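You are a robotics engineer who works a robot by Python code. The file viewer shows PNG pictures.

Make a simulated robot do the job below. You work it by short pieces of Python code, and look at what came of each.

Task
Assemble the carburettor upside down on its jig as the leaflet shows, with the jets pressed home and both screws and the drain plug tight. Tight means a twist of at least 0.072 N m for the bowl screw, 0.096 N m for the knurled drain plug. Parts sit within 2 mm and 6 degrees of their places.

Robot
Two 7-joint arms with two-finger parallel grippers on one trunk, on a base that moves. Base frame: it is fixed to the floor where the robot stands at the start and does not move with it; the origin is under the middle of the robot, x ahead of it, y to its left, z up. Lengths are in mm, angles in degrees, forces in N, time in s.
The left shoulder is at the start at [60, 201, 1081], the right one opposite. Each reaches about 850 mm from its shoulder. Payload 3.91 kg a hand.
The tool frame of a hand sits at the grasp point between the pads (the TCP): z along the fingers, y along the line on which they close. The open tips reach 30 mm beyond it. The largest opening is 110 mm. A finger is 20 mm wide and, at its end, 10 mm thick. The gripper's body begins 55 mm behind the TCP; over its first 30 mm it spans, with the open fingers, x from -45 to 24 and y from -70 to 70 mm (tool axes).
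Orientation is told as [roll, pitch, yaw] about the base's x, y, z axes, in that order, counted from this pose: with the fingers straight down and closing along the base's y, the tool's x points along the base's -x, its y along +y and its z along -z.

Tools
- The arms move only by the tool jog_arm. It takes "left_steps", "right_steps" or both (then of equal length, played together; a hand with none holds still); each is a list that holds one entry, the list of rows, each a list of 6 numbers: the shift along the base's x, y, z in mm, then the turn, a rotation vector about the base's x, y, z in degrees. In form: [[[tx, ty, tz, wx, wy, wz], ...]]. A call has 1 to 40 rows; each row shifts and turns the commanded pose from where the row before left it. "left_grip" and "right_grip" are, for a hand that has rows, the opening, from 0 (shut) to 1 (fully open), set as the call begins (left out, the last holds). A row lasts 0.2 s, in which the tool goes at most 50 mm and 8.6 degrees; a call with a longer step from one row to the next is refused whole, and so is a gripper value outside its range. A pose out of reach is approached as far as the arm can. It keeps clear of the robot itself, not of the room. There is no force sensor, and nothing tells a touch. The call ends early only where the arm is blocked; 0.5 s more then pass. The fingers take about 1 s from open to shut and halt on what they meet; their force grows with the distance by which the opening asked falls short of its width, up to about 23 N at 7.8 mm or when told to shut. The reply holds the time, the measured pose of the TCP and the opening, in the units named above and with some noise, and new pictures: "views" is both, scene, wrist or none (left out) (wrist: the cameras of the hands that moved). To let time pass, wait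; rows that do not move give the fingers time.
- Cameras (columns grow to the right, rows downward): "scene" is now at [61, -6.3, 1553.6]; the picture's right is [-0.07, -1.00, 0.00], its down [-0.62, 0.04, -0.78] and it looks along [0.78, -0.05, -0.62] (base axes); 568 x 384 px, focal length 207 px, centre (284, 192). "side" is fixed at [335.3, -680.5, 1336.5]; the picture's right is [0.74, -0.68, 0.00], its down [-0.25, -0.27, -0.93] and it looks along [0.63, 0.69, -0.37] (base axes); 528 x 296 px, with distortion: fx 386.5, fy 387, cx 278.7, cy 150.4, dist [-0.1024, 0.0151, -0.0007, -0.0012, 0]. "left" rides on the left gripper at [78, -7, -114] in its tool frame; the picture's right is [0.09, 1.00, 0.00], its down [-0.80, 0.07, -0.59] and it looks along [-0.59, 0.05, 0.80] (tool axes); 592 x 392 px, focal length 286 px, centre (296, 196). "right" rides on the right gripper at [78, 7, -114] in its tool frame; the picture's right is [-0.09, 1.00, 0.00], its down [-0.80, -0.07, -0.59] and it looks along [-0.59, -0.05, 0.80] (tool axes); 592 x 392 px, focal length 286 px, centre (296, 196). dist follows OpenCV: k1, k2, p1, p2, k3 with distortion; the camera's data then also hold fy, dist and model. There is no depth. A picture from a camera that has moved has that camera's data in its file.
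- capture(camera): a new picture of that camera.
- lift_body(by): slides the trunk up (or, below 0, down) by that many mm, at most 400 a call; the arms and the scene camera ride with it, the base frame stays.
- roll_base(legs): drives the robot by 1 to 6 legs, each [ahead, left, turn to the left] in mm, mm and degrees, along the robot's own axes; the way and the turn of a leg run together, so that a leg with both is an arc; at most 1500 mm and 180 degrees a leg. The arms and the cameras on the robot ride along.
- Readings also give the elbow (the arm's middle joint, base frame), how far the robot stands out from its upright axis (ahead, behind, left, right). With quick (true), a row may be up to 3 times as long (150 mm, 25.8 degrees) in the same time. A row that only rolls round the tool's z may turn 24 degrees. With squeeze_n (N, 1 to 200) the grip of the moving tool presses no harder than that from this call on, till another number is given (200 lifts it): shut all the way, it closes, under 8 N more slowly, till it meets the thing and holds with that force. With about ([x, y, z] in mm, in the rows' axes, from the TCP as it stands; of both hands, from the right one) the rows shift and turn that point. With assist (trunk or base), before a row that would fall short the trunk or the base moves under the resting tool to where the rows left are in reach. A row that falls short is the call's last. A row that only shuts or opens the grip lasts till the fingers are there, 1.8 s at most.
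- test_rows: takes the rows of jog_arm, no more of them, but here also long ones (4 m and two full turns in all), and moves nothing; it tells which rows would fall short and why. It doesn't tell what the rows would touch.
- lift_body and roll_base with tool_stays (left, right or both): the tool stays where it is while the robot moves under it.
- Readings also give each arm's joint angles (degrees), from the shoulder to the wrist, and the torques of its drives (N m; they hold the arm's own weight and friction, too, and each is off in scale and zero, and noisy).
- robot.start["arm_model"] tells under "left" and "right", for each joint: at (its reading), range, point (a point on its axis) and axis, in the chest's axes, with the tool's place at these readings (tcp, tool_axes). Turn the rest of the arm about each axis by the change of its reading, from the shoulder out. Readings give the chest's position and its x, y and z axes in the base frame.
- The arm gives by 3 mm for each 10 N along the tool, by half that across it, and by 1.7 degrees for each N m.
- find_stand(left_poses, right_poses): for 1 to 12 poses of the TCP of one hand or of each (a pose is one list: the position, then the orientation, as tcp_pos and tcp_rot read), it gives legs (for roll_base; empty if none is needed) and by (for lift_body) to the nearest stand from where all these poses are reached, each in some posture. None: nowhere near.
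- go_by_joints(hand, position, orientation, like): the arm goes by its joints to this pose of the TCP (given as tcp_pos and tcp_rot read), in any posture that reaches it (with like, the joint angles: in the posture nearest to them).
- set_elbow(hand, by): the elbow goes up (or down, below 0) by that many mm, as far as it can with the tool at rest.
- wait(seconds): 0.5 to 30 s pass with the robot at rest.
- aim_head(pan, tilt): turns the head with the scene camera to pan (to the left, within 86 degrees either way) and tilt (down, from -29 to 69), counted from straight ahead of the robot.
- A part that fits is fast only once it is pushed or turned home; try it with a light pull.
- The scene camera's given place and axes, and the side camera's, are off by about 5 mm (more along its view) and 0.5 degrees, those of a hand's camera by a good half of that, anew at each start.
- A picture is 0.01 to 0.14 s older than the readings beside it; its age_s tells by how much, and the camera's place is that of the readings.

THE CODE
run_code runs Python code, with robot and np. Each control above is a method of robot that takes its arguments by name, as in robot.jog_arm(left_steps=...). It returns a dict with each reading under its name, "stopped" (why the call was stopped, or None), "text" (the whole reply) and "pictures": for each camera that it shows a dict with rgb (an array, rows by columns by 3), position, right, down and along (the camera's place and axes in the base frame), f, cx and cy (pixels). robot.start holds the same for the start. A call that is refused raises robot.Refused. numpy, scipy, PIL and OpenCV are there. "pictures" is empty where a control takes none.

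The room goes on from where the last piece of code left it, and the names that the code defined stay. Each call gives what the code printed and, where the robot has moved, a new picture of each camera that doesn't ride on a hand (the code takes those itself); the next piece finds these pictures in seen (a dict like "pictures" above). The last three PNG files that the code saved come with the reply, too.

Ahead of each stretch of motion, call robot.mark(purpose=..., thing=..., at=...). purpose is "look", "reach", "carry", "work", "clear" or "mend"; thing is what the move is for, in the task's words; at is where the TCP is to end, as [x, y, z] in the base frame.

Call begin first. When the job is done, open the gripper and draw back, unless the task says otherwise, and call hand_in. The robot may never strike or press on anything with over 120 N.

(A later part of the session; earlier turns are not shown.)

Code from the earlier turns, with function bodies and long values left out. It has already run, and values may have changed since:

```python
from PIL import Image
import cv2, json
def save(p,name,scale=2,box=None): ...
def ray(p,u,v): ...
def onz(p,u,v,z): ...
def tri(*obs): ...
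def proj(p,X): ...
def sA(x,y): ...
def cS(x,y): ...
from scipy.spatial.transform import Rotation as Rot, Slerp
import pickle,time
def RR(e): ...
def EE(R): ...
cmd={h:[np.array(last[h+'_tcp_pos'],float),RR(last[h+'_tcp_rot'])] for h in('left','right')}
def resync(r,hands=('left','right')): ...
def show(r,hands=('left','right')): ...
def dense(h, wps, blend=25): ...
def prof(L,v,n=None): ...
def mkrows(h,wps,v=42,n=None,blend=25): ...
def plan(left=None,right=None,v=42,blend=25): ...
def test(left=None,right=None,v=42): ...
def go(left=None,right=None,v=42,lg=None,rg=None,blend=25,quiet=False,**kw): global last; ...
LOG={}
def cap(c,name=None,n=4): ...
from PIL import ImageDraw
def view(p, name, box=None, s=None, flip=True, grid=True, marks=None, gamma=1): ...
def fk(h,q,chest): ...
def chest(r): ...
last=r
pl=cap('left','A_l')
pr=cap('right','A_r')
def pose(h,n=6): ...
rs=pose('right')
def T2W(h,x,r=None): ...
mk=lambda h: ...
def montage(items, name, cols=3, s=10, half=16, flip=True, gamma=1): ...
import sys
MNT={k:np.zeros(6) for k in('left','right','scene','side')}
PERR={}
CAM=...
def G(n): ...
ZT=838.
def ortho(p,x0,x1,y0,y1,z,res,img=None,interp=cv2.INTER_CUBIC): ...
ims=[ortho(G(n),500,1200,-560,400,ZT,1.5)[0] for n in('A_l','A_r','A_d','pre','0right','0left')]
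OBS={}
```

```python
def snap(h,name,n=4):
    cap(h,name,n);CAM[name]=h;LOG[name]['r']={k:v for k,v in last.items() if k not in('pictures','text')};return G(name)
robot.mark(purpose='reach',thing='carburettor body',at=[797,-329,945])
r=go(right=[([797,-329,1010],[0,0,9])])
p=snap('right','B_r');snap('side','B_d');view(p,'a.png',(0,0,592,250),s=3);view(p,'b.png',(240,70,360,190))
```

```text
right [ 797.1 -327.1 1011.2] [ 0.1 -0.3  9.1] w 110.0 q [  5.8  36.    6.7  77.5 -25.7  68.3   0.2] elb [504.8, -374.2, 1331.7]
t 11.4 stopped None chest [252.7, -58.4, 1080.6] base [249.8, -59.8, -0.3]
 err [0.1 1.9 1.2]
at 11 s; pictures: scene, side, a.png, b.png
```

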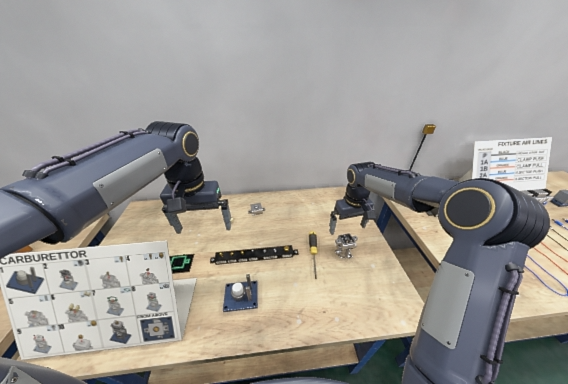

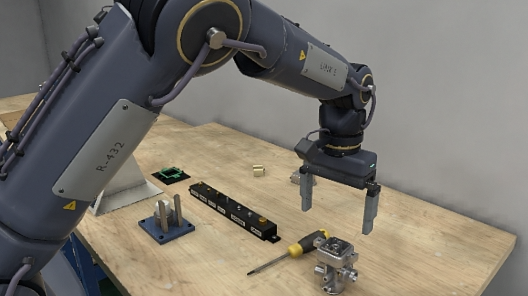

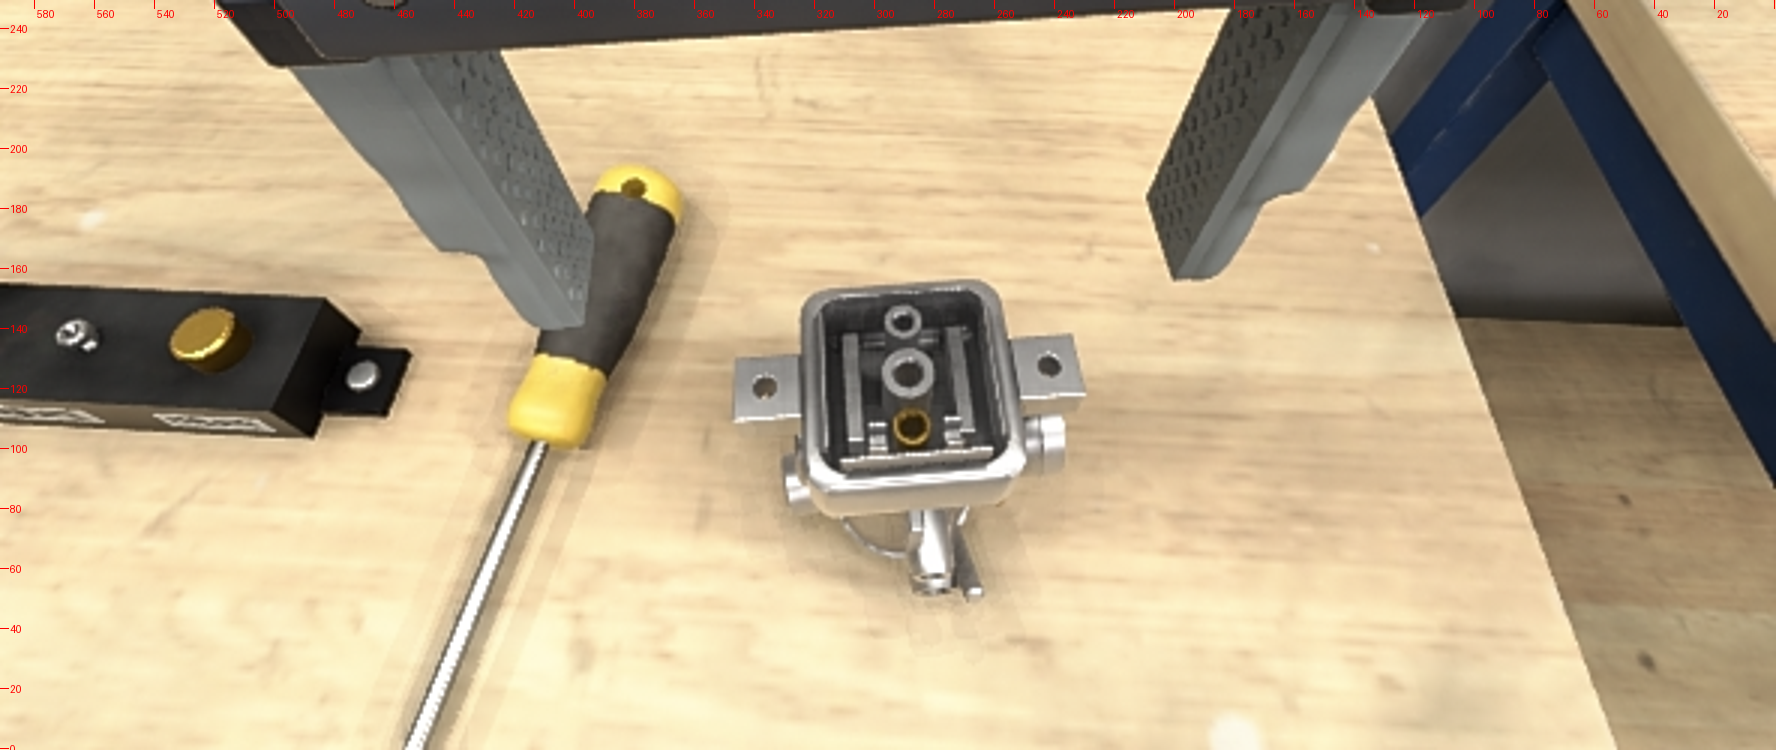

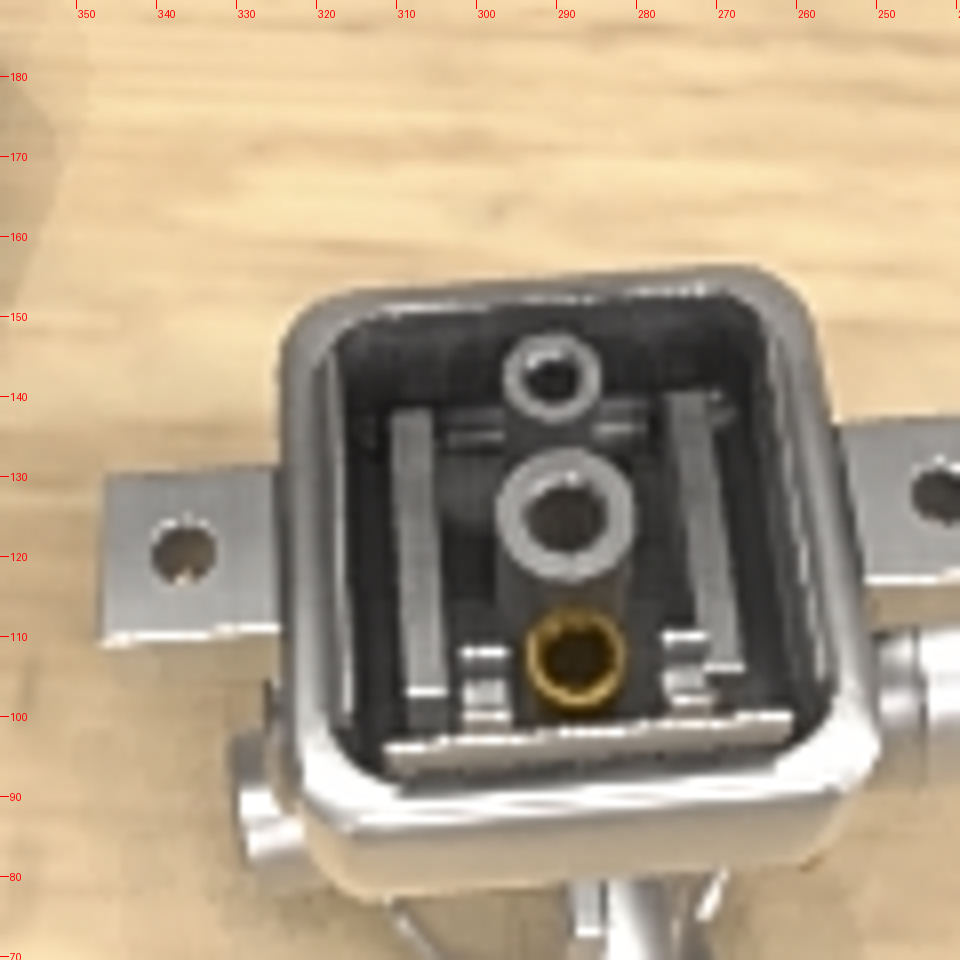

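```python
OBS['earL0']['B_r']=(336.4,120.4);OBS['earR0']['B_r']=(241.9,127.4);OBS['ctr0']['B_r']=(288.7,125.3)
OBS['pil0']={'A_r':(238.8,164.5),'B_r':(290.5,142.3)};OBS['val0']={'A_r':(233.8,150.2),'B_r':(287.6,107.4)}
TM={} # table matches: key (ix,iy,ref)-> {pic:(u,v)}
def hp(p,res,box):
    im,X=ortho(p,*box,ZT,res);m,_=ortho(p,*box,ZT,res,img=woodmask(p),interp=cv2.INTER_NEAREST)
    g=im.astype(np.float32);g=g[...,2]*.5+g[...,1]*.5
    return cv2.GaussianBlur(g,(0,0),1.0/res)-cv2.GaussianBlur(g,(0,0),6/res),m,X
def matchpair(a,b,res=1.,half=18,srch=8,step=30,box=(510,1190,-520,420),thr=.72):
    pa,pb=G(a),G(b);A,ma,X=hp(pa,res,box);B,mb,_=hp(pb,res,box);n=0
    for k in [k for k in TM if k[2:]==(a,b)]: del TM[k]
    for i in range(half+srch,A.shape[0]-half-srch,step):
        for j in range(half+srch,A.shape[1]-half-srch,step):
            w=half+3
            if ma[i-w:i+w+1,j-w:j+w+1].min()<1 or mb[i-w:i+w+1,j-w:j+w+1].min()<1: continue
            T=A[i-half:i+half+1,j-half:j+half+1];c=cv2.matchTemplate(B[i-half-srch:i+half+srch+1,j-half-srch:j+half+srch+1],T,cv2.TM_CCOEFF_NORMED)
            y,x=np.unravel_index(c.argmax(),c.shape)
            if c[y,x]<thr or min(y,x)==0 or max(y,x)==2*srch: continue
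            H=-np.array([[c[y+1,x]-2*c[y,x]+c[y-1,x],(c[y+1,x+1]+c[y-1,x-1]-c[y+1,x-1]-c[y-1,x+1])/4],[0,c[y,x+1]-2*c[y,x]+c[y,x-1]]]);H[1,0]=H[0,1]
            if np.linalg.eigvalsh(H)[0]<.015: continue
            d=np.linalg.solve(H,[(c[y+1,x]-c[y-1,x])/2,(c[y,x+1]-c[y,x-1])/2])+[y-srch,x-srch]
            Xa=X[i,j];Xb=Xa-np.r_[d*res,0];TM[(i,j,a,b)]=(projN(pa,Xa),projN(pb,Xb));n+=1
    return n
names=['A_l','A_r','B_r','pre','0right','0left','A_d','leaf2']
import itertools
for a,b in itertools.combinations(names,2):
    n=matchpair(a,b)
    if n: print(a,b,n,end='; ')
# nominal mounts in the tool frame
NOM={}
for h,n,r in(('left','0left',robot.start),('right','0right',robot.start)):
    Rt=RR(r[h+'_tcp_rot']);print(h,Rt.T@(LOG[n]['position']-r[h+'_tcp_pos']),np.round(Rt.T@Rc(LOG[n]),4).tolist())
Rt=RR(last['right_tcp_rot']);print(Rt.T@(LOG['B_r']['position']-last['right_tcp_pos']),np.round(Rt.T@Rc(LOG['B_r']),4).tolist())
view(G('B_d'),'a.png',(290,170,390,245),flip=False,marks=[T2W('right',[x,y,30]) for x in(-10,10) for y in(-65,-55,55,65)])
```

```text
A_l A_r 101; A_l B_r 26; A_l pre 31; A_l 0right 38; A_l 0left 22; A_l A_d 73; A_l leaf2 3; A_r B_r 33; A_r pre 41; A_r 0right 63; A_r 0left 46; A_r A_d 1; A_r leaf2 17; B_r pre 1; B_r 0right 10; B_r 0left 3; B_r A_d 11; B_r leaf2 1; pre 0right 59; pre 0left 66; pre A_d 27; pre leaf2 9; 0right 0left 65; 0right A_d 2; 0right leaf2 6; 0left leaf2 11; left [  78.3   -6.7 -113.9] [[0.0897, -0.8009, -0.592], [0.996, 0.0719, 0.0537], [-0.0005, -0.5944, 0.8041]]
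right [  78.6    7.  -113.7] [[-0.087, -0.8003, -0.5932], [0.9962, -0.0696, -0.0522], [0.0005, -0.5955, 0.8034]]
[  79.6    6.6 -112.7] [[-0.0887, -0.8021, -0.5905], [0.9961, -0.0714, -0.0528], [0.0002, -0.5929, 0.8053]]
at 11 s; pictures: a.png
```

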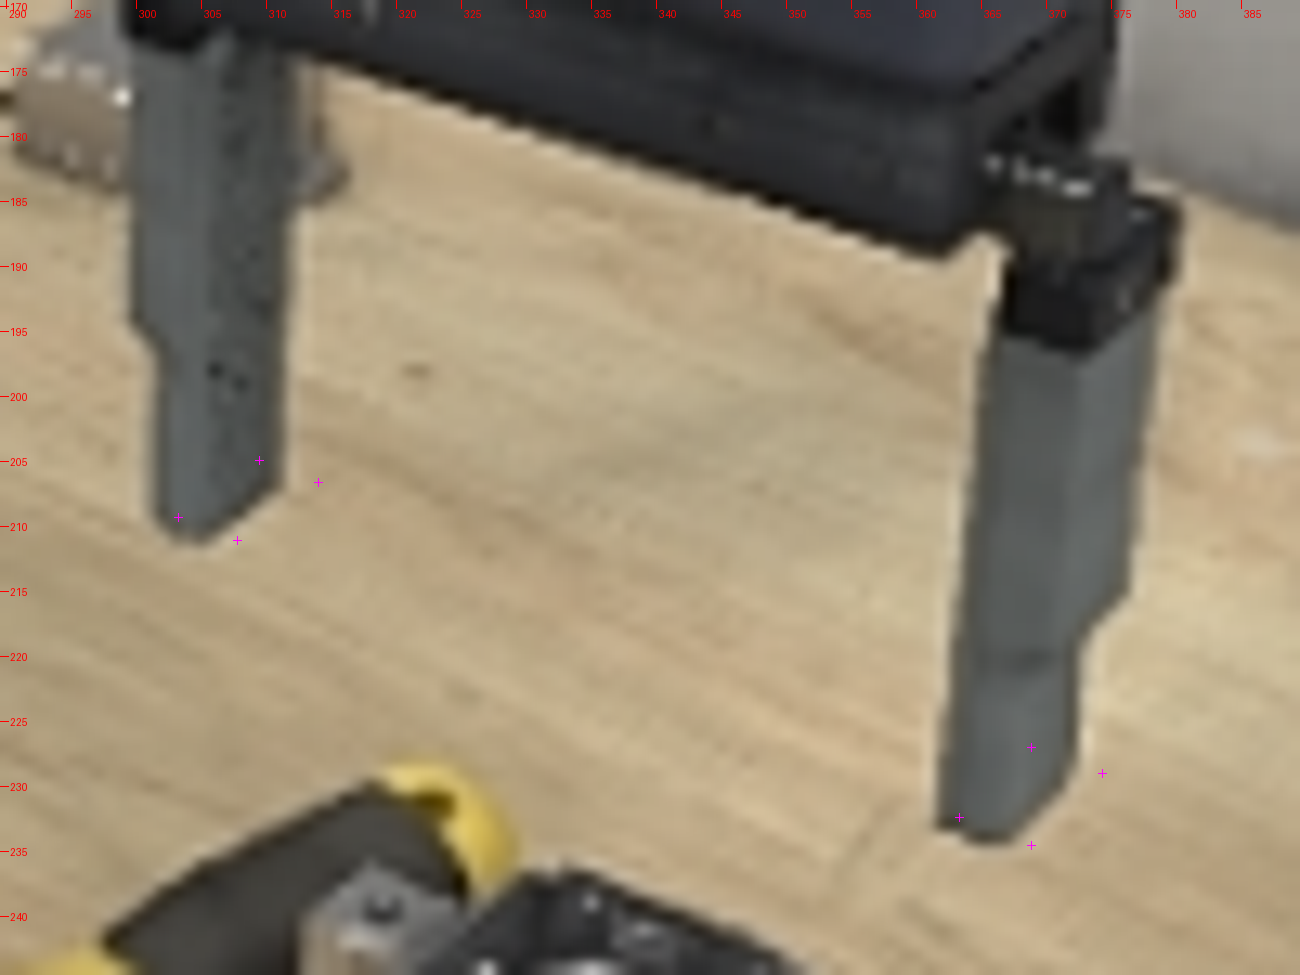

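```python
NOM={'left':(np.array([78,-7,-114.]),np.array([[0.0890,-0.8012,-0.5918],[0.996,0.0714,0.053],[0,-0.5942,0.8043]])),
     'right':(np.array([78,7,-114.]),np.array([[-0.0890,-0.8012,-0.5918],[0.996,-0.0714,-0.053],[0,-0.5942,0.8043]]))}
for h in NOM:
    U,_,V=np.linalg.svd(NOM[h][1]);NOM[h]=(NOM[h][0],U@V)
def toolcam(h,m=None):
    t,R=NOM[h];return corrected(dict(position=t,right=R[:,0],down=R[:,1],along=R[:,2],f=286.,cx=296.,cy=196.),MNT[h] if m is None else m)
def tcp_of(n):
    h=CAM[n];p=LOG[n];Rt=Rc(p)@NOM[h][1].T;return p['position']-Rt@NOM[h][0],Rt
FING=[('left',1,55,(395.5,155.3)),('left',-1,55,(386.3,182.5)),('left',1,-55,(197.3,138.8)),('left',-1,-55,(201.3,168.7)),
      ('right',1,55,(396.6,141)),('right',-1,55,(393.5,169.6)),('right',1,-55,(200.7,156.2)),('right',-1,-55,(209.5,183.8))]
def raysN(p,uv):
    uv=np.array(uv,float)
    if 'dist' in p:
        K=np.array([[p['f'],0,p['cx']],[0,p['fy'],p['cy']],[0,0,1]]);xy=cv2.undistortPoints(uv[:,None,:],K,np.array(p['dist']))[:,0]
    else: xy=(uv-[p['cx'],p['cy']])/p['f']
    return p['along']+xy[:,:1]*p['right']+xy[:,1:]*p['down']
FP=np.array([9.3,30.,0.])
def BA(sp=.3,sr=.06,fw=1.,verbose=True,zsig=3):
    global ZT,FP
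    pairs={}
    for k,v in TM.items(): pairs.setdefault(k[2:],[]).append(v)
    pairs={k:np.array(v) for k,v in pairs.items()}
    ob={k:o for k,o in OBS.items() if len(o)>1}
    pics=sorted({n for k in pairs for n in k}|{n for o in ob.values() for n in o});hp_=[n for n in pics if CAM[n] in NOM]
    cams=['left','right','side','scene']
    x0=np.r_[np.concatenate([MNT[c] for c in cams]),ZT,FP,np.concatenate([PERR.get(n,np.zeros(6)) for n in hp_])]
    def unpack(x):
        M={c:x[6*i:6*i+6] for i,c in enumerate(cams)};E={n:x[28+6*i:34+6*i] for i,n in enumerate(hp_)}
        return M,x[24],x[25:28],E
    def res(x,parts=False):
        M,z,fp,E=unpack(x);Q={n:corrected(LOG[n],M[CAM[n]],E.get(n)) for n in pics};r1=[];r2=[];r3=[]
        for (a,b),v in pairs.items():
            d=raysN(Q[a],v[:,0]);X=Q[a]['position']+d*((z-Q[a]['position'][2])/d[:,2])[:,None]
            d=raysN(Q[b],v[:,1]);Y=Q[b]['position']+d*((z-Q[b]['position'][2])/d[:,2])[:,None]
            sc=(np.linalg.norm(X-Q[a]['position'],axis=1)/Q[a]['f']+np.linalg.norm(X-Q[b]['position'],axis=1)/Q[b]['f'])/2
            r1.append(((X-Y)[:,:2]/sc[:,None]).ravel()/.35)
        for k,o in ob.items():
            X,_=triw([(Q[n],*uv) for n,uv in o.items()])
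            for n,uv in o.items(): r2.append((projN(Q[n],X)-uv)/.4)
        for h,sx,y,uv in FING: r3.append((projN(toolcam(h,M[h]),[sx*fp[0],y+np.sign(y)*fp[2],fp[1]])-uv)/.5*fw)
        pr=[M[c]/([2,2,3,.25,.25,.25] if c in NOM else [4,4,7,.5,.5,.5]) for c in cams]+[E[n]/([sp]*3+[sr]*3) for n in hp_]+[(fp-[9.5,30,0])/[1,zsig,.4]]
        r1=np.concatenate(r1);r1=np.sign(r1)*np.sqrt(2*1.5**2*np.log1p(r1**2/2/1.5**2))
        if parts: return r1,np.concatenate(r2),np.concatenate(r3),np.concatenate(pr)
        return np.r_[r1,np.concatenate(r2),np.concatenate(r3),np.concatenate(pr)]
    s=least_squares(res,x0,max_nfev=15);M,ZT,FP,E=unpack(s.x);MNT.update(M);PERR.update(E)
    if verbose:
        sd=np.sqrt(np.diag(np.linalg.inv(s.jac.T@s.jac)))
        print('rms',[round(float(np.sqrt(np.mean(r**2))),2) for r in res(s.x,True)],'ZT',round(ZT,2),round(sd[24],2),'FP',np.round(FP,2).tolist(),np.round(sd[25:28],2).tolist())
        for i,c in enumerate(cams): print(c,np.round(M[c],2).tolist(),np.round(sd[6*i:6*i+6],2).tolist())
        for n in hp_: print(' ',n,np.round(E[n],2).tolist())
def triw(obs):
    X=None
    for it in range(2):
        A=np.zeros((3,3));b=np.zeros(3)
        for p,u,v in obs:
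            o,d=ray(p,u,v);w=1 if X is None else (p['f']/np.linalg.norm(X-o))**2;M=w*(np.eye(3)-np.outer(d,d));A+=M;b+=M@o
        X=np.linalg.solve(A,b)
    return X,None
def PT(k,v=True):
    o=OBS[k];X,_=triw([(G(n),*uv) for n,uv in o.items()])
    if v: print(k,np.round(X,2).tolist(),{n:np.round(projN(G(n),X)-uv,1).tolist() for n,uv in o.items()})
    return X
t0=time.time();BA();print(time.time()-t0)
for a,b in itertools.combinations(names,2): matchpair(a,b,srch=4)
BA()
for k in OBS: PT(k)
print(tcp_of('B_r')[0],EE(tcp_of('B_r')[1]))
```

```text
rms [0.51, 0.23, 0.54, 0.74] ZT 841.41 0.89 FP [9.38, 25.84, 0.23] [0.13, 1.22, 0.33]
left [-0.31, -0.79, -5.42, 0.03, -0.14, 0.03] [0.19, 0.68, 0.83, 0.04, 0.04, 0.04]
right [-0.66, -0.8, -6.95, 0.17, -0.3, -0.15] [0.2, 0.68, 0.83, 0.05, 0.05, 0.05]
side [1.36, -2.38, -0.77, -0.0, 0.24, 0.01] [0.89, 0.93, 0.8, 0.03, 0.06, 0.02]
scene [0.0, 0.0, 0.0, -0.0, 0.0, -0.0] [4.0, 4.0, 7.0, 0.5, 0.5, 0.5]
  0left [-0.38, 0.2, 0.08, 0.04, 0.07, 0.01]
  0right [0.28, 0.44, -0.1, 0.04, -0.05, 0.03]
  A_l [-0.09, -0.33, -0.13, -0.08, -0.05, -0.0]
  A_r [-0.08, -0.21, 0.28, -0.04, 0.04, -0.03]
  B_r [0.11, 0.03, 0.09, 0.01, -0.03, 0.03]
  leaf2 [-0.28, 0.32, -0.22, 0.0, 0.03, -0.04]
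  pre [0.43, -0.46, -0.01, 0.02, 0.0, -0.0]
5.933932065963745
rms [0.33, 0.22, 0.57, 0.77] ZT 841.39 0.87 FP [9.38, 25.76, 0.24] [0.13, 1.21, 0.33]
left [-0.28, -0.79, -5.42, 0.02, -0.15, 0.03] [0.19, 0.67, 0.82, 0.04, 0.04, 0.04]
right [-0.54, -0.71, -7.17, 0.17, -0.33, -0.14] [0.2, 0.67, 0.81, 0.05, 0.05, 0.05]
side [1.65, -2.32, -1.17, 0.01, 0.23, 0.02] [0.71, 0.85, 0.73, 0.02, 0.04, 0.02]
scene [-0.0, 0.0, 0.0, 0.0, 0.0, -0.0] [4.0, 4.0, 7.0, 0.5, 0.5, 0.5]
  0left [-0.46, 0.23, 0.03, 0.04, 0.06, 0.0]
  0right [0.27, 0.5, -0.06, 0.04, -0.05, 0.03]
  A_l [-0.08, -0.32, -0.11, -0.08, -0.05, -0.01]
  A_r [-0.09, -0.23, 0.3, -0.03, 0.03, -0.03]
  B_r [0.15, 0.04, 0.1, -0.0, -0.03, 0.02]
  leaf2 [-0.29, 0.3, -0.21, 0.0, 0.03, -0.04]
  pre [0.5, -0.52, -0.07, 0.02, 0.01, 0.0]
earL0 [789.08, -300.43, 931.45] {'A_r': [-0.1, -0.0], 'A_d': [-0.2, 0.1], 'B_r': [-0.0, 0.1]}
earR0 [799.23, -368.44, 931.5] {'A_r': [-0.1, -0.2], 'A_d': [-0.1, 0.0], 'B_r': [0.0, 0.1]}
ctr0 [794.33, -334.43, 933.2] {'A_r': [0.1, 0.0], 'A_d': [0.2, -0.1], 'B_r': [-0.0, -0.1]}
post [660.6, 60.6, 905.25] {'A_l': [0.0, -0.1], 'A_r': [-0.0, 0.1]}
jBL [696.19, 101.29, 854.46] {'A_l': [-0.0, 0.0], 'A_r': [0.0, -0.0]}
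pilB [681.91, 24.63, 932.51] {'A_l': [0.0, -0.1], 'A_r': [-0.0, 0.2]}
pilF [641.09, 23.41, 932.58] {'A_l': [0.0, -0.1], 'A_r': [-0.0, 0.1]}
pil0 [807.78, -332.34, 933.01] {'A_r': [-0.0, -0.0], 'B_r': [0.0, 0.0]}
val0 [782.77, -335.89, 929.56] {'A_r': [-0.1, -0.2], 'B_r': [0.0, 0.1]}
[ 795.4 -327.8 1009.8] [ 0.1 -0.2  9.1]
at 11 s; pictures: none, as the robot has not moved
```

```python
def est(n):
    p,R=tcp_of(n);e=PERR.get(n)
    if e is not None:
        Re=Rot.from_rotvec(np.radians(e[3:])).as_matrix();R=Re@R;p=LOG[n]['position']+e[:3]-R@NOM[CAM[n]][0]
    return [p,R]
def use(n): cmd[CAM[n]]=est(n)
def grip(h,w,**kw):
    global last
    r=robot.jog_arm(**{h+'_steps':[[[0.]*6]],h+'_grip':w/110},**kw);last=r;show(r,[h]);return r
use('B_r');print(cmd['right'][0])
r=go(right=[([794.2,-334.4,975],[0,0,8.5]),([794.2,-334.4,943],None)],v=30,rg=100,blend=15)
p=snap('right','C_r');view(p,'a.png',(180,90,420,240),marks=[PT(k,False) for k in('earL0','earR0','ctr0','pil0','val0')]);print(tcp_of('C_r')[0])
```

```text
[ 795.6 -327.7 1009.9]
right [ 795.2 -335.3  944.4] [-0.1  0.1  8.2] w 100.0 q [  8.   40.9   4.6  81.4 -27.3  59.1   1.5] elb [529.2, -376.7, 1309.5]
t 12.6 stopped None chest [252.8, -58.4, 1080.6] base [249.8, -59.8, -0.3]
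 err [ 1.  -0.9  1.4]
[ 794.8 -333.6  943. ]
at 13 s; pictures: scene, side, a.png
```

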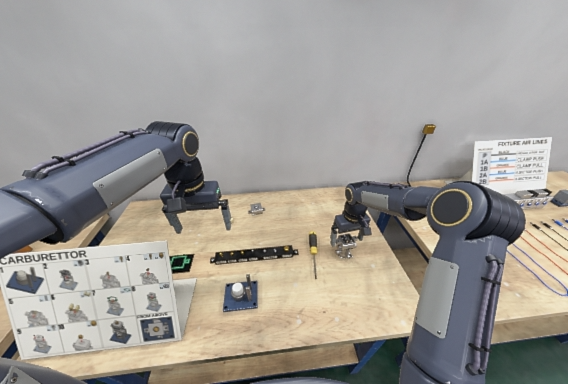

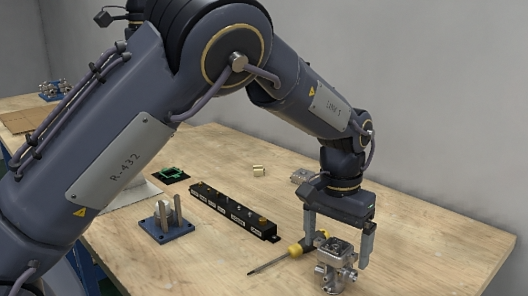

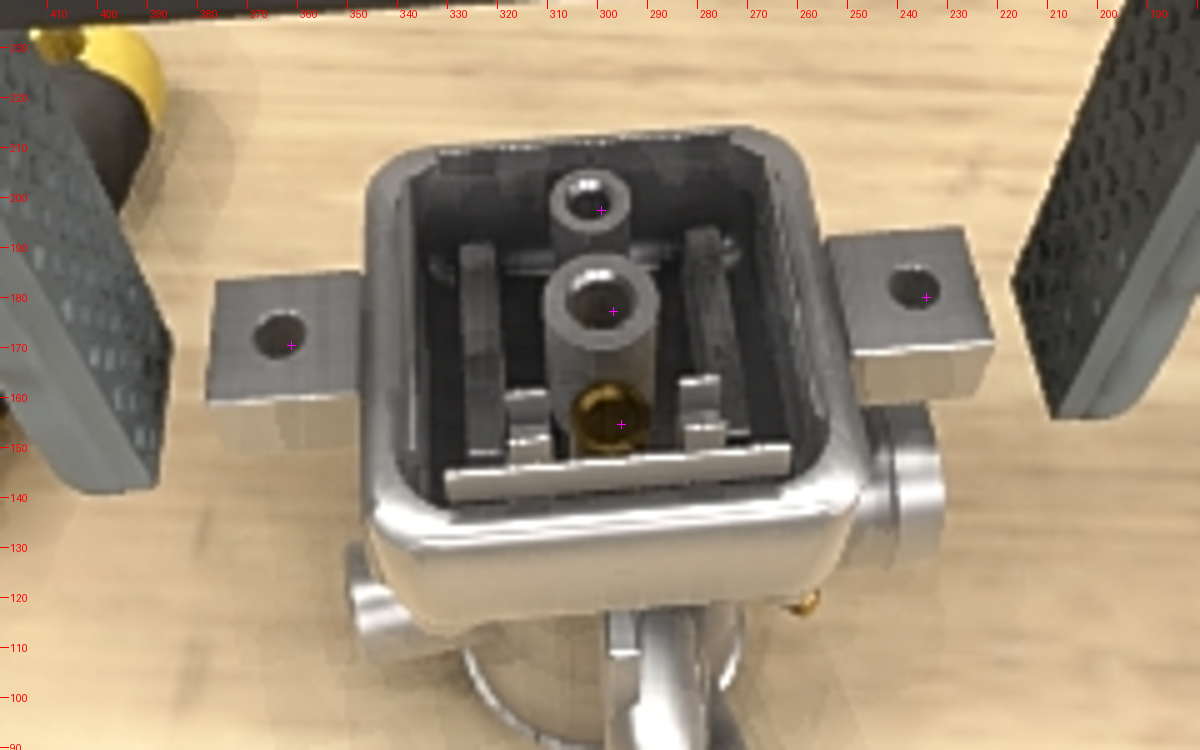

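```python
OBS['earL0']['C_r']=(363.6,172.3);OBS['earR0']['C_r']=(236.6,181.7);OBS['ctr0']['C_r']=(299.1,179.2);OBS['pil0']['C_r']=(301.5,199.3);OBS['val0']['C_r']=(297.3,155.9)
for a in('A_r','B_r','A_l'): print(matchpair(a,'C_r',srch=4))
BA()
for k in('earL0','earR0','ctr0','pil0','val0'): PT(k)
print(est('C_r')[0])
grip('right',0)
p=snap('right','D_r');view(p,'a.png',(200,40,400,230));view(snap('side','D_d',8),'b.png',(295,225,385,296),flip=False)
```

```text
15
12
6
rms [0.34, 0.24, 0.56, 0.86] ZT 841.62 0.86 FP [9.39, 25.78, 0.29] [0.13, 1.21, 0.33]
left [-0.39, -0.8, -5.64, 0.02, -0.11, -0.01] [0.18, 0.67, 0.81, 0.04, 0.04, 0.04]
right [-0.64, -0.76, -7.22, 0.16, -0.3, -0.2] [0.19, 0.67, 0.8, 0.05, 0.04, 0.04]
side [2.1, -2.51, -0.74, 0.02, 0.19, -0.0] [0.68, 0.85, 0.68, 0.02, 0.04, 0.02]
scene [0.0, -0.0, -0.0, -0.0, -0.0, 0.0] [4.0, 4.0, 7.0, 0.5, 0.5, 0.5]
  0left [-0.44, 0.19, 0.01, 0.04, 0.06, 0.01]
  0right [0.39, 0.51, -0.08, 0.06, -0.06, 0.03]
  A_l [-0.12, -0.18, -0.04, -0.07, -0.05, -0.0]
  A_r [0.04, -0.05, 0.28, -0.01, 0.02, -0.03]
  B_r [0.43, 0.47, 0.1, 0.02, -0.05, 0.01]
  C_r [-0.51, -0.7, 0.0, -0.07, 0.05, 0.03]
  leaf2 [-0.31, 0.31, -0.21, 0.01, 0.03, -0.03]
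  pre [0.49, -0.54, -0.08, 0.01, 0.01, 0.01]
earL0 [789.28, -299.94, 931.78] {'A_r': [-0.0, -0.0], 'A_d': [-0.2, 0.0], 'B_r': [0.1, 0.1], 'C_r': [-0.1, 0.0]}
earR0 [799.54, -367.99, 931.68] {'A_r': [-0.1, -0.2], 'A_d': [-0.1, 0.0], 'B_r': [-0.0, 0.1], 'C_r': [0.0, 0.0]}
ctr0 [794.62, -333.97, 933.47] {'A_r': [0.1, 0.0], 'A_d': [0.2, -0.2], 'B_r': [-0.0, -0.1], 'C_r': [0.0, -0.0]}
pil0 [807.84, -331.82, 933.69] {'A_r': [-0.1, 0.0], 'B_r': [0.1, 0.0], 'C_r': [-0.0, -0.0]}
val0 [783.54, -335.58, 928.25] {'A_r': [0.0, -0.4], 'B_r': [-0.1, 0.0], 'C_r': [0.1, 0.1]}
[ 794.2 -334.4  942.9]
right [ 795.2 -335.4  944.8] [-0.1  0.2  8.2] w 83.6 q [  8.   40.9   4.7  81.2 -27.2  59.3   1.4] elb [529.2, -376.7, 1309.5]
t 13.7 stopped None chest [252.8, -58.4, 1080.6] base [249.8, -59.8, -0.3]
at 14 s; pictures: scene, side, a.png, b.png
```

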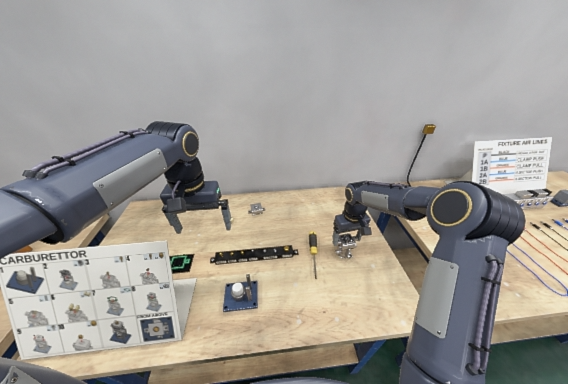

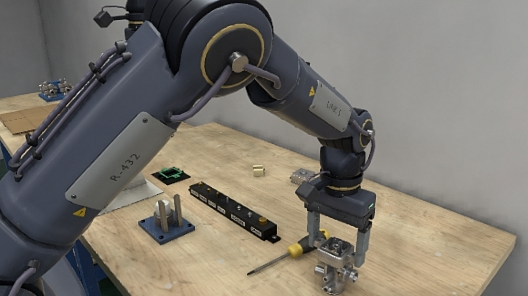

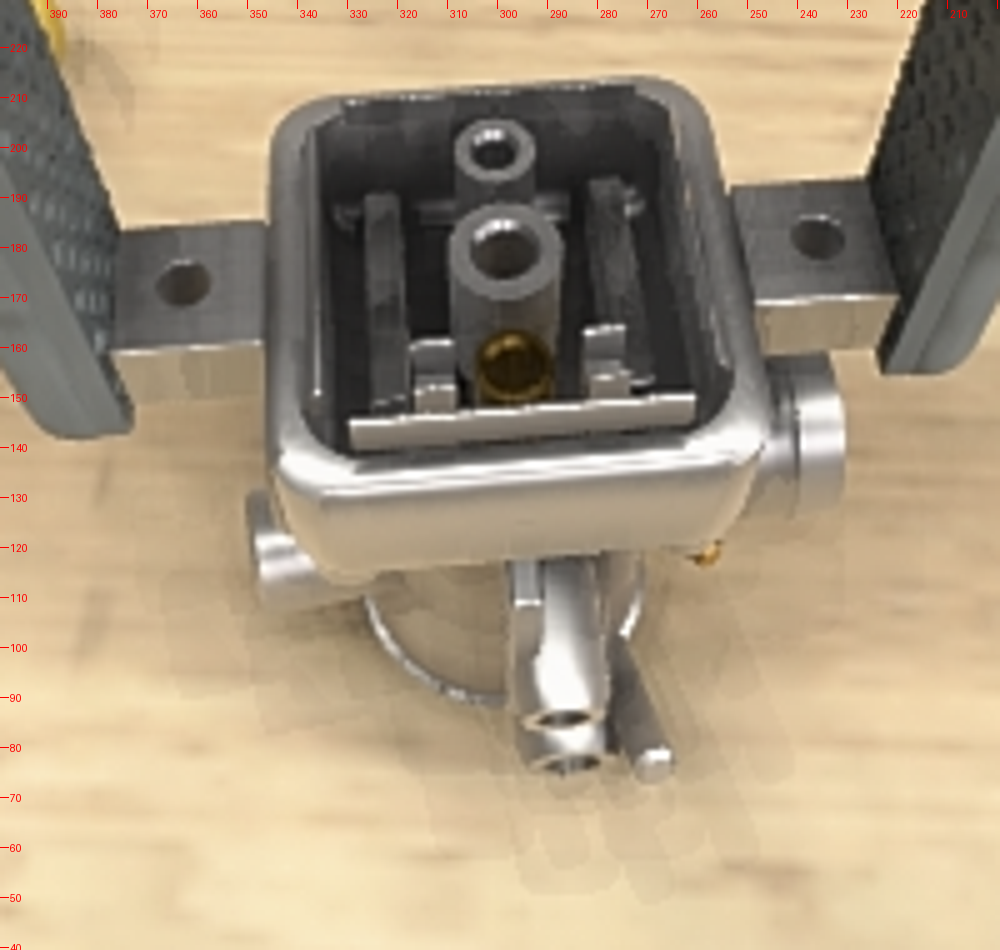

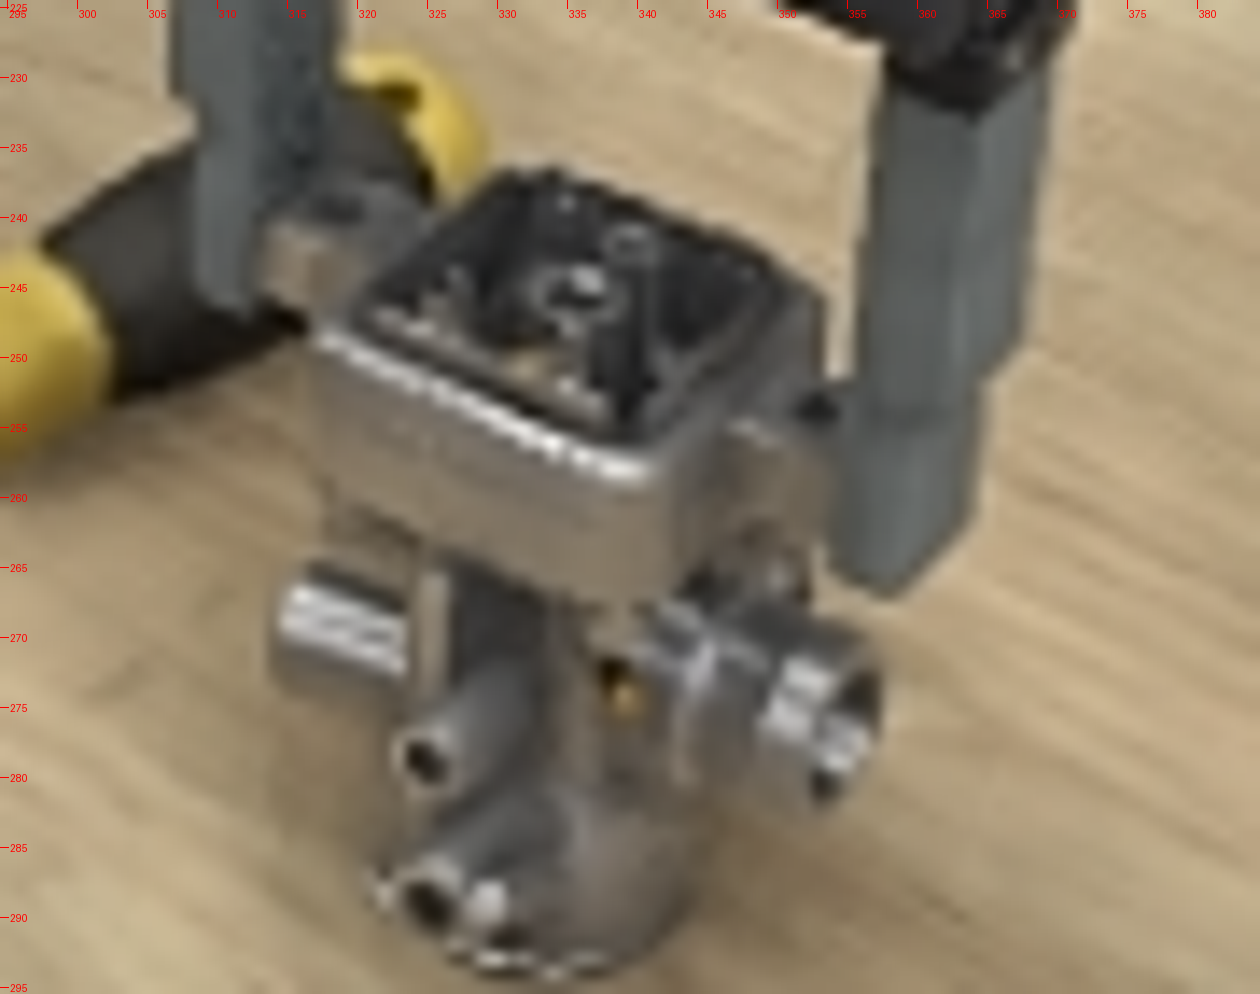

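```python
def circ(c,r,n=24): return [np.array(c)+[r*np.cos(a),r*np.sin(a),0] for a in np.linspace(0,2*np.pi,n,endpoint=False)]
PERR['D_r']=np.zeros(6)
view(G('C_r'),'c.png',(250,60,350,140),marks=circ([794.6,-334,843],22)+circ([794.6,-334,841.6],24))
for k in('post','pilB','pilF'): PT(k)
use('C_r');resync(last,['left'])
L=[([825,250,1120],[0,0,0])]
Rw=[([794,-333,1000],None),([740,-170,1065],[0,0,5]),([661,60.8,1065],[0,0,1.8])]
test(left=L);test(right=Rw)
robot.mark(purpose='carry',thing='carburettor body',at=[661,61,1065])
r=go(left=[([760,200,1170],None)]+L,right=Rw,v=38,blend=50)
p=snap('right','E_r');view(p,'a.png',(200,20,400,230));view(snap('left','E_l'),'b.png',(0,0,592,250),s=3)
```

```text
post [660.57, 60.82, 905.45] {'A_l': [0.0, -0.1], 'A_r': [-0.0, 0.1]}
pilB [681.91, 24.87, 932.73] {'A_l': [0.0, -0.1], 'A_r': [-0.0, 0.2]}
pilF [641.09, 23.6, 932.78] {'A_l': [0.0, -0.1], 'A_r': [-0.0, 0.1]}
every row is in reach
right hand would fall short: row 12, 13, 14 (row 12: the arm would meet the other arm; short by 23.0 mm and 0.0 degrees; no clear posture reaches the last pose from here; it does with the base 100.0 mm ahead and 0.0 to the left; it does with the tool turned by [30.0, 1.0, 0.0] degrees about the base axes; with assist the robot looks for a place from which the rows are in reach)
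left [ 825.9  251.3 1119.1] [0.1 0.  0.1] w 110.0 q [ -6.9  36.8 -18.2  54.8  -9.2  86.9  -7. ] elb [513.2, 210.3, 1343.0]
right [ 661.    62.5 1064.6] [-0.1 -0.1  2.3] w 83.6 q [-39.4  46.6  12.5  76.1 -23.   75.1  56.2] elb [499.0, -195.7, 1351.9]
t 17.8 stopped None chest [253.2, -58.0, 1080.4] base [249.8, -59.8, -0.3]
 err [ 0.9  1.3 -0.9]
 err [ 0.   1.7 -0.4]
at 18 s; pictures: scene, side, c.png, a.png, b.png
```

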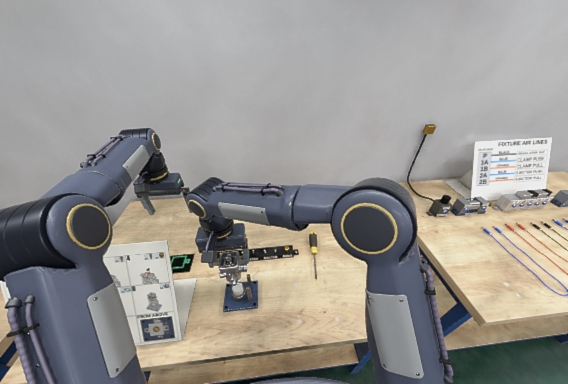

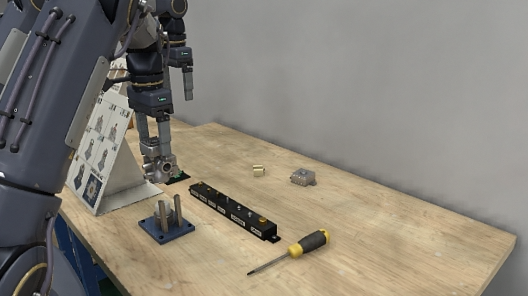

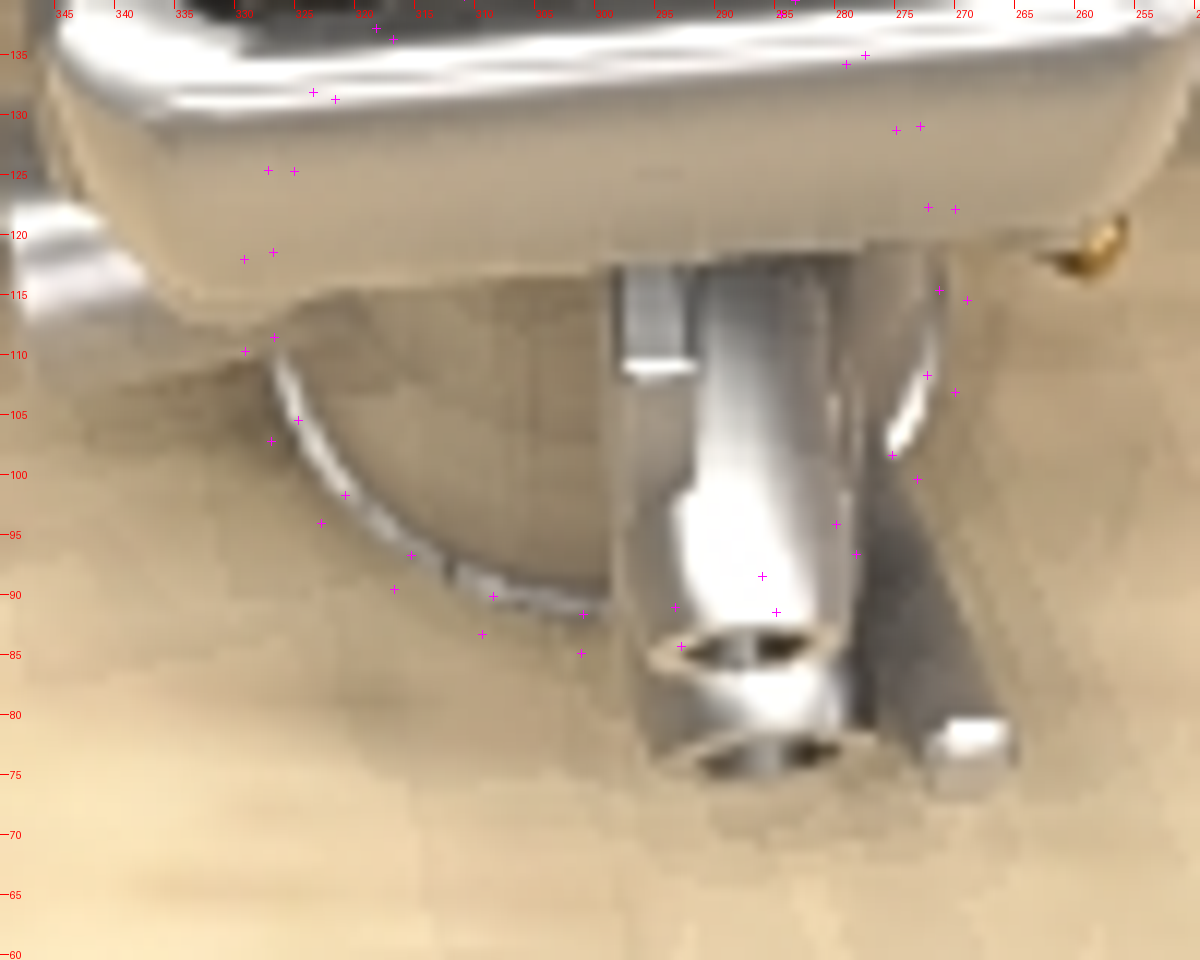

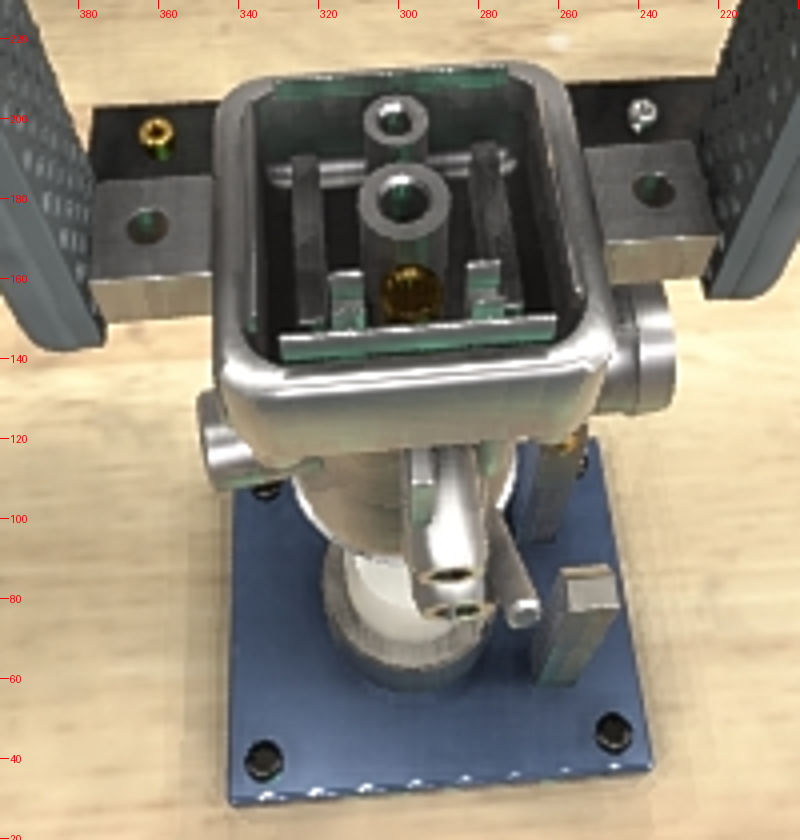

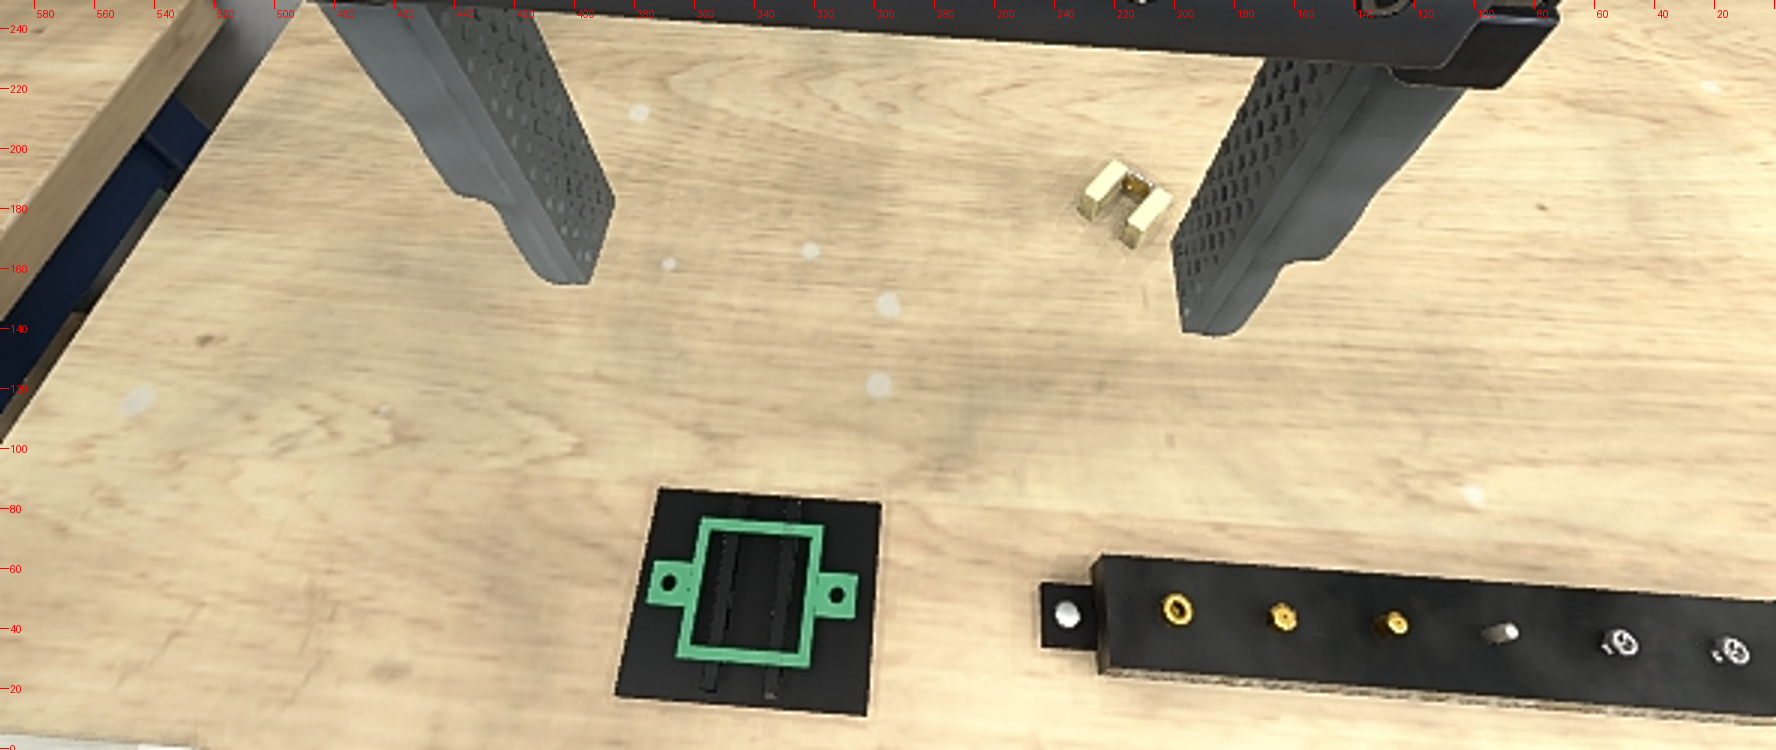

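```python
for a in('A_r','A_l','pre','0right','0left'): print(matchpair(a,'E_r',srch=4),end=' ')
for a in('A_r','A_l','A_d'): print(matchpair(a,'E_l',srch=4),end=' ')
BA()
post=PT('post');pB=PT('pilB');pF=PT('pilF');print(np.degrees(np.arctan2(*(pB-pF)[1::-1])))
e=est('E_r');print(e[0],EE(e[1]))
c=est('C_r');inhand=c[1].T@(PT('ctr0')-c[0]);print('ctr in hand',inhand,'axis in hand',c[1].T@[0,0,1])
view(G('E_r'),'a.png',(230,25,350,125),marks=circ(post,13)+circ([post[0],post[1],880],20)+[pB,pF,PT('jBL')])
view(G('A_r'),'b.png',(430,0,535,75),s=12,marks=circ(post,13)+circ([post[0],post[1],880],20)+circ([post[0],post[1],854],20))
d=LOG['D_r']['rgb'];ee=LOG['E_r']['rgb']
Image.fromarray(np.stack([d[...,1],ee[...,1],ee[...,1]],-1)[60:220,215:385][::-1,::-1]).resize((170*6,160*6),Image.BICUBIC).save('c.png')
```

```text
54 52 41 45 21 64 45 49 rms [0.36, 0.24, 0.54, 0.85] ZT 841.76 0.83 FP [9.4, 25.87, 0.33] [0.13, 1.19, 0.33]
left [-0.42, -0.72, -5.73, 0.04, -0.11, -0.0] [0.17, 0.65, 0.78, 0.04, 0.04, 0.04]
right [-0.63, -0.78, -7.22, 0.19, -0.29, -0.2] [0.17, 0.64, 0.78, 0.04, 0.04, 0.04]
side [2.08, -2.47, -0.57, 0.02, 0.18, -0.0] [0.64, 0.82, 0.66, 0.01, 0.04, 0.01]
scene [0.0, -0.0, -0.0, -0.0, 0.0, -0.0] [4.0, 4.0, 7.0, 0.5, 0.5, 0.5]
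  0left [-0.42, 0.14, 0.0, 0.03, 0.06, 0.01]
  0right [0.43, 0.5, -0.0, 0.05, -0.08, 0.02]
  A_l [-0.08, -0.17, -0.12, -0.08, -0.05, 0.0]
  A_r [0.15, -0.04, 0.35, -0.02, 0.02, -0.03]
  B_r [0.38, 0.43, 0.16, 0.03, -0.06, 0.01]
  C_r [-0.54, -0.71, 0.08, -0.07, 0.05, 0.03]
  E_l [0.12, -0.01, 0.23, 0.01, -0.02, -0.02]
  E_r [-0.27, 0.17, -0.43, 0.03, 0.06, 0.02]
  leaf2 [-0.31, 0.26, -0.19, 0.0, 0.03, -0.04]
  pre [0.52, -0.57, -0.09, 0.01, 0.01, 0.01]
post [660.41, 60.73, 905.56] {'A_l': [0.0, -0.1], 'A_r': [-0.0, 0.1]}
pilB [681.76, 24.79, 932.83] {'A_l': [0.0, -0.1], 'A_r': [-0.0, 0.2]}
pilF [640.95, 23.52, 932.89] {'A_l': [0.0, -0.1], 'A_r': [-0.0, 0.1]}
1.7800213136972116
[ 660.9   62.5 1065.7] [-0.1 -0.1  2.3]
ctr0 [794.45, -333.95, 933.57] {'A_r': [0.1, 0.0], 'A_d': [0.2, -0.2], 'B_r': [-0.0, -0.1], 'C_r': [0.0, -0.0]}
ctr in hand [-0.4  0.5  9.4] axis in hand [ 0. -0. -1.]
jBL [695.93, 101.46, 854.79] {'A_l': [-0.0, 0.0], 'A_r': [0.0, -0.0]}
at 18 s; pictures: a.png, b.png, c.png
```

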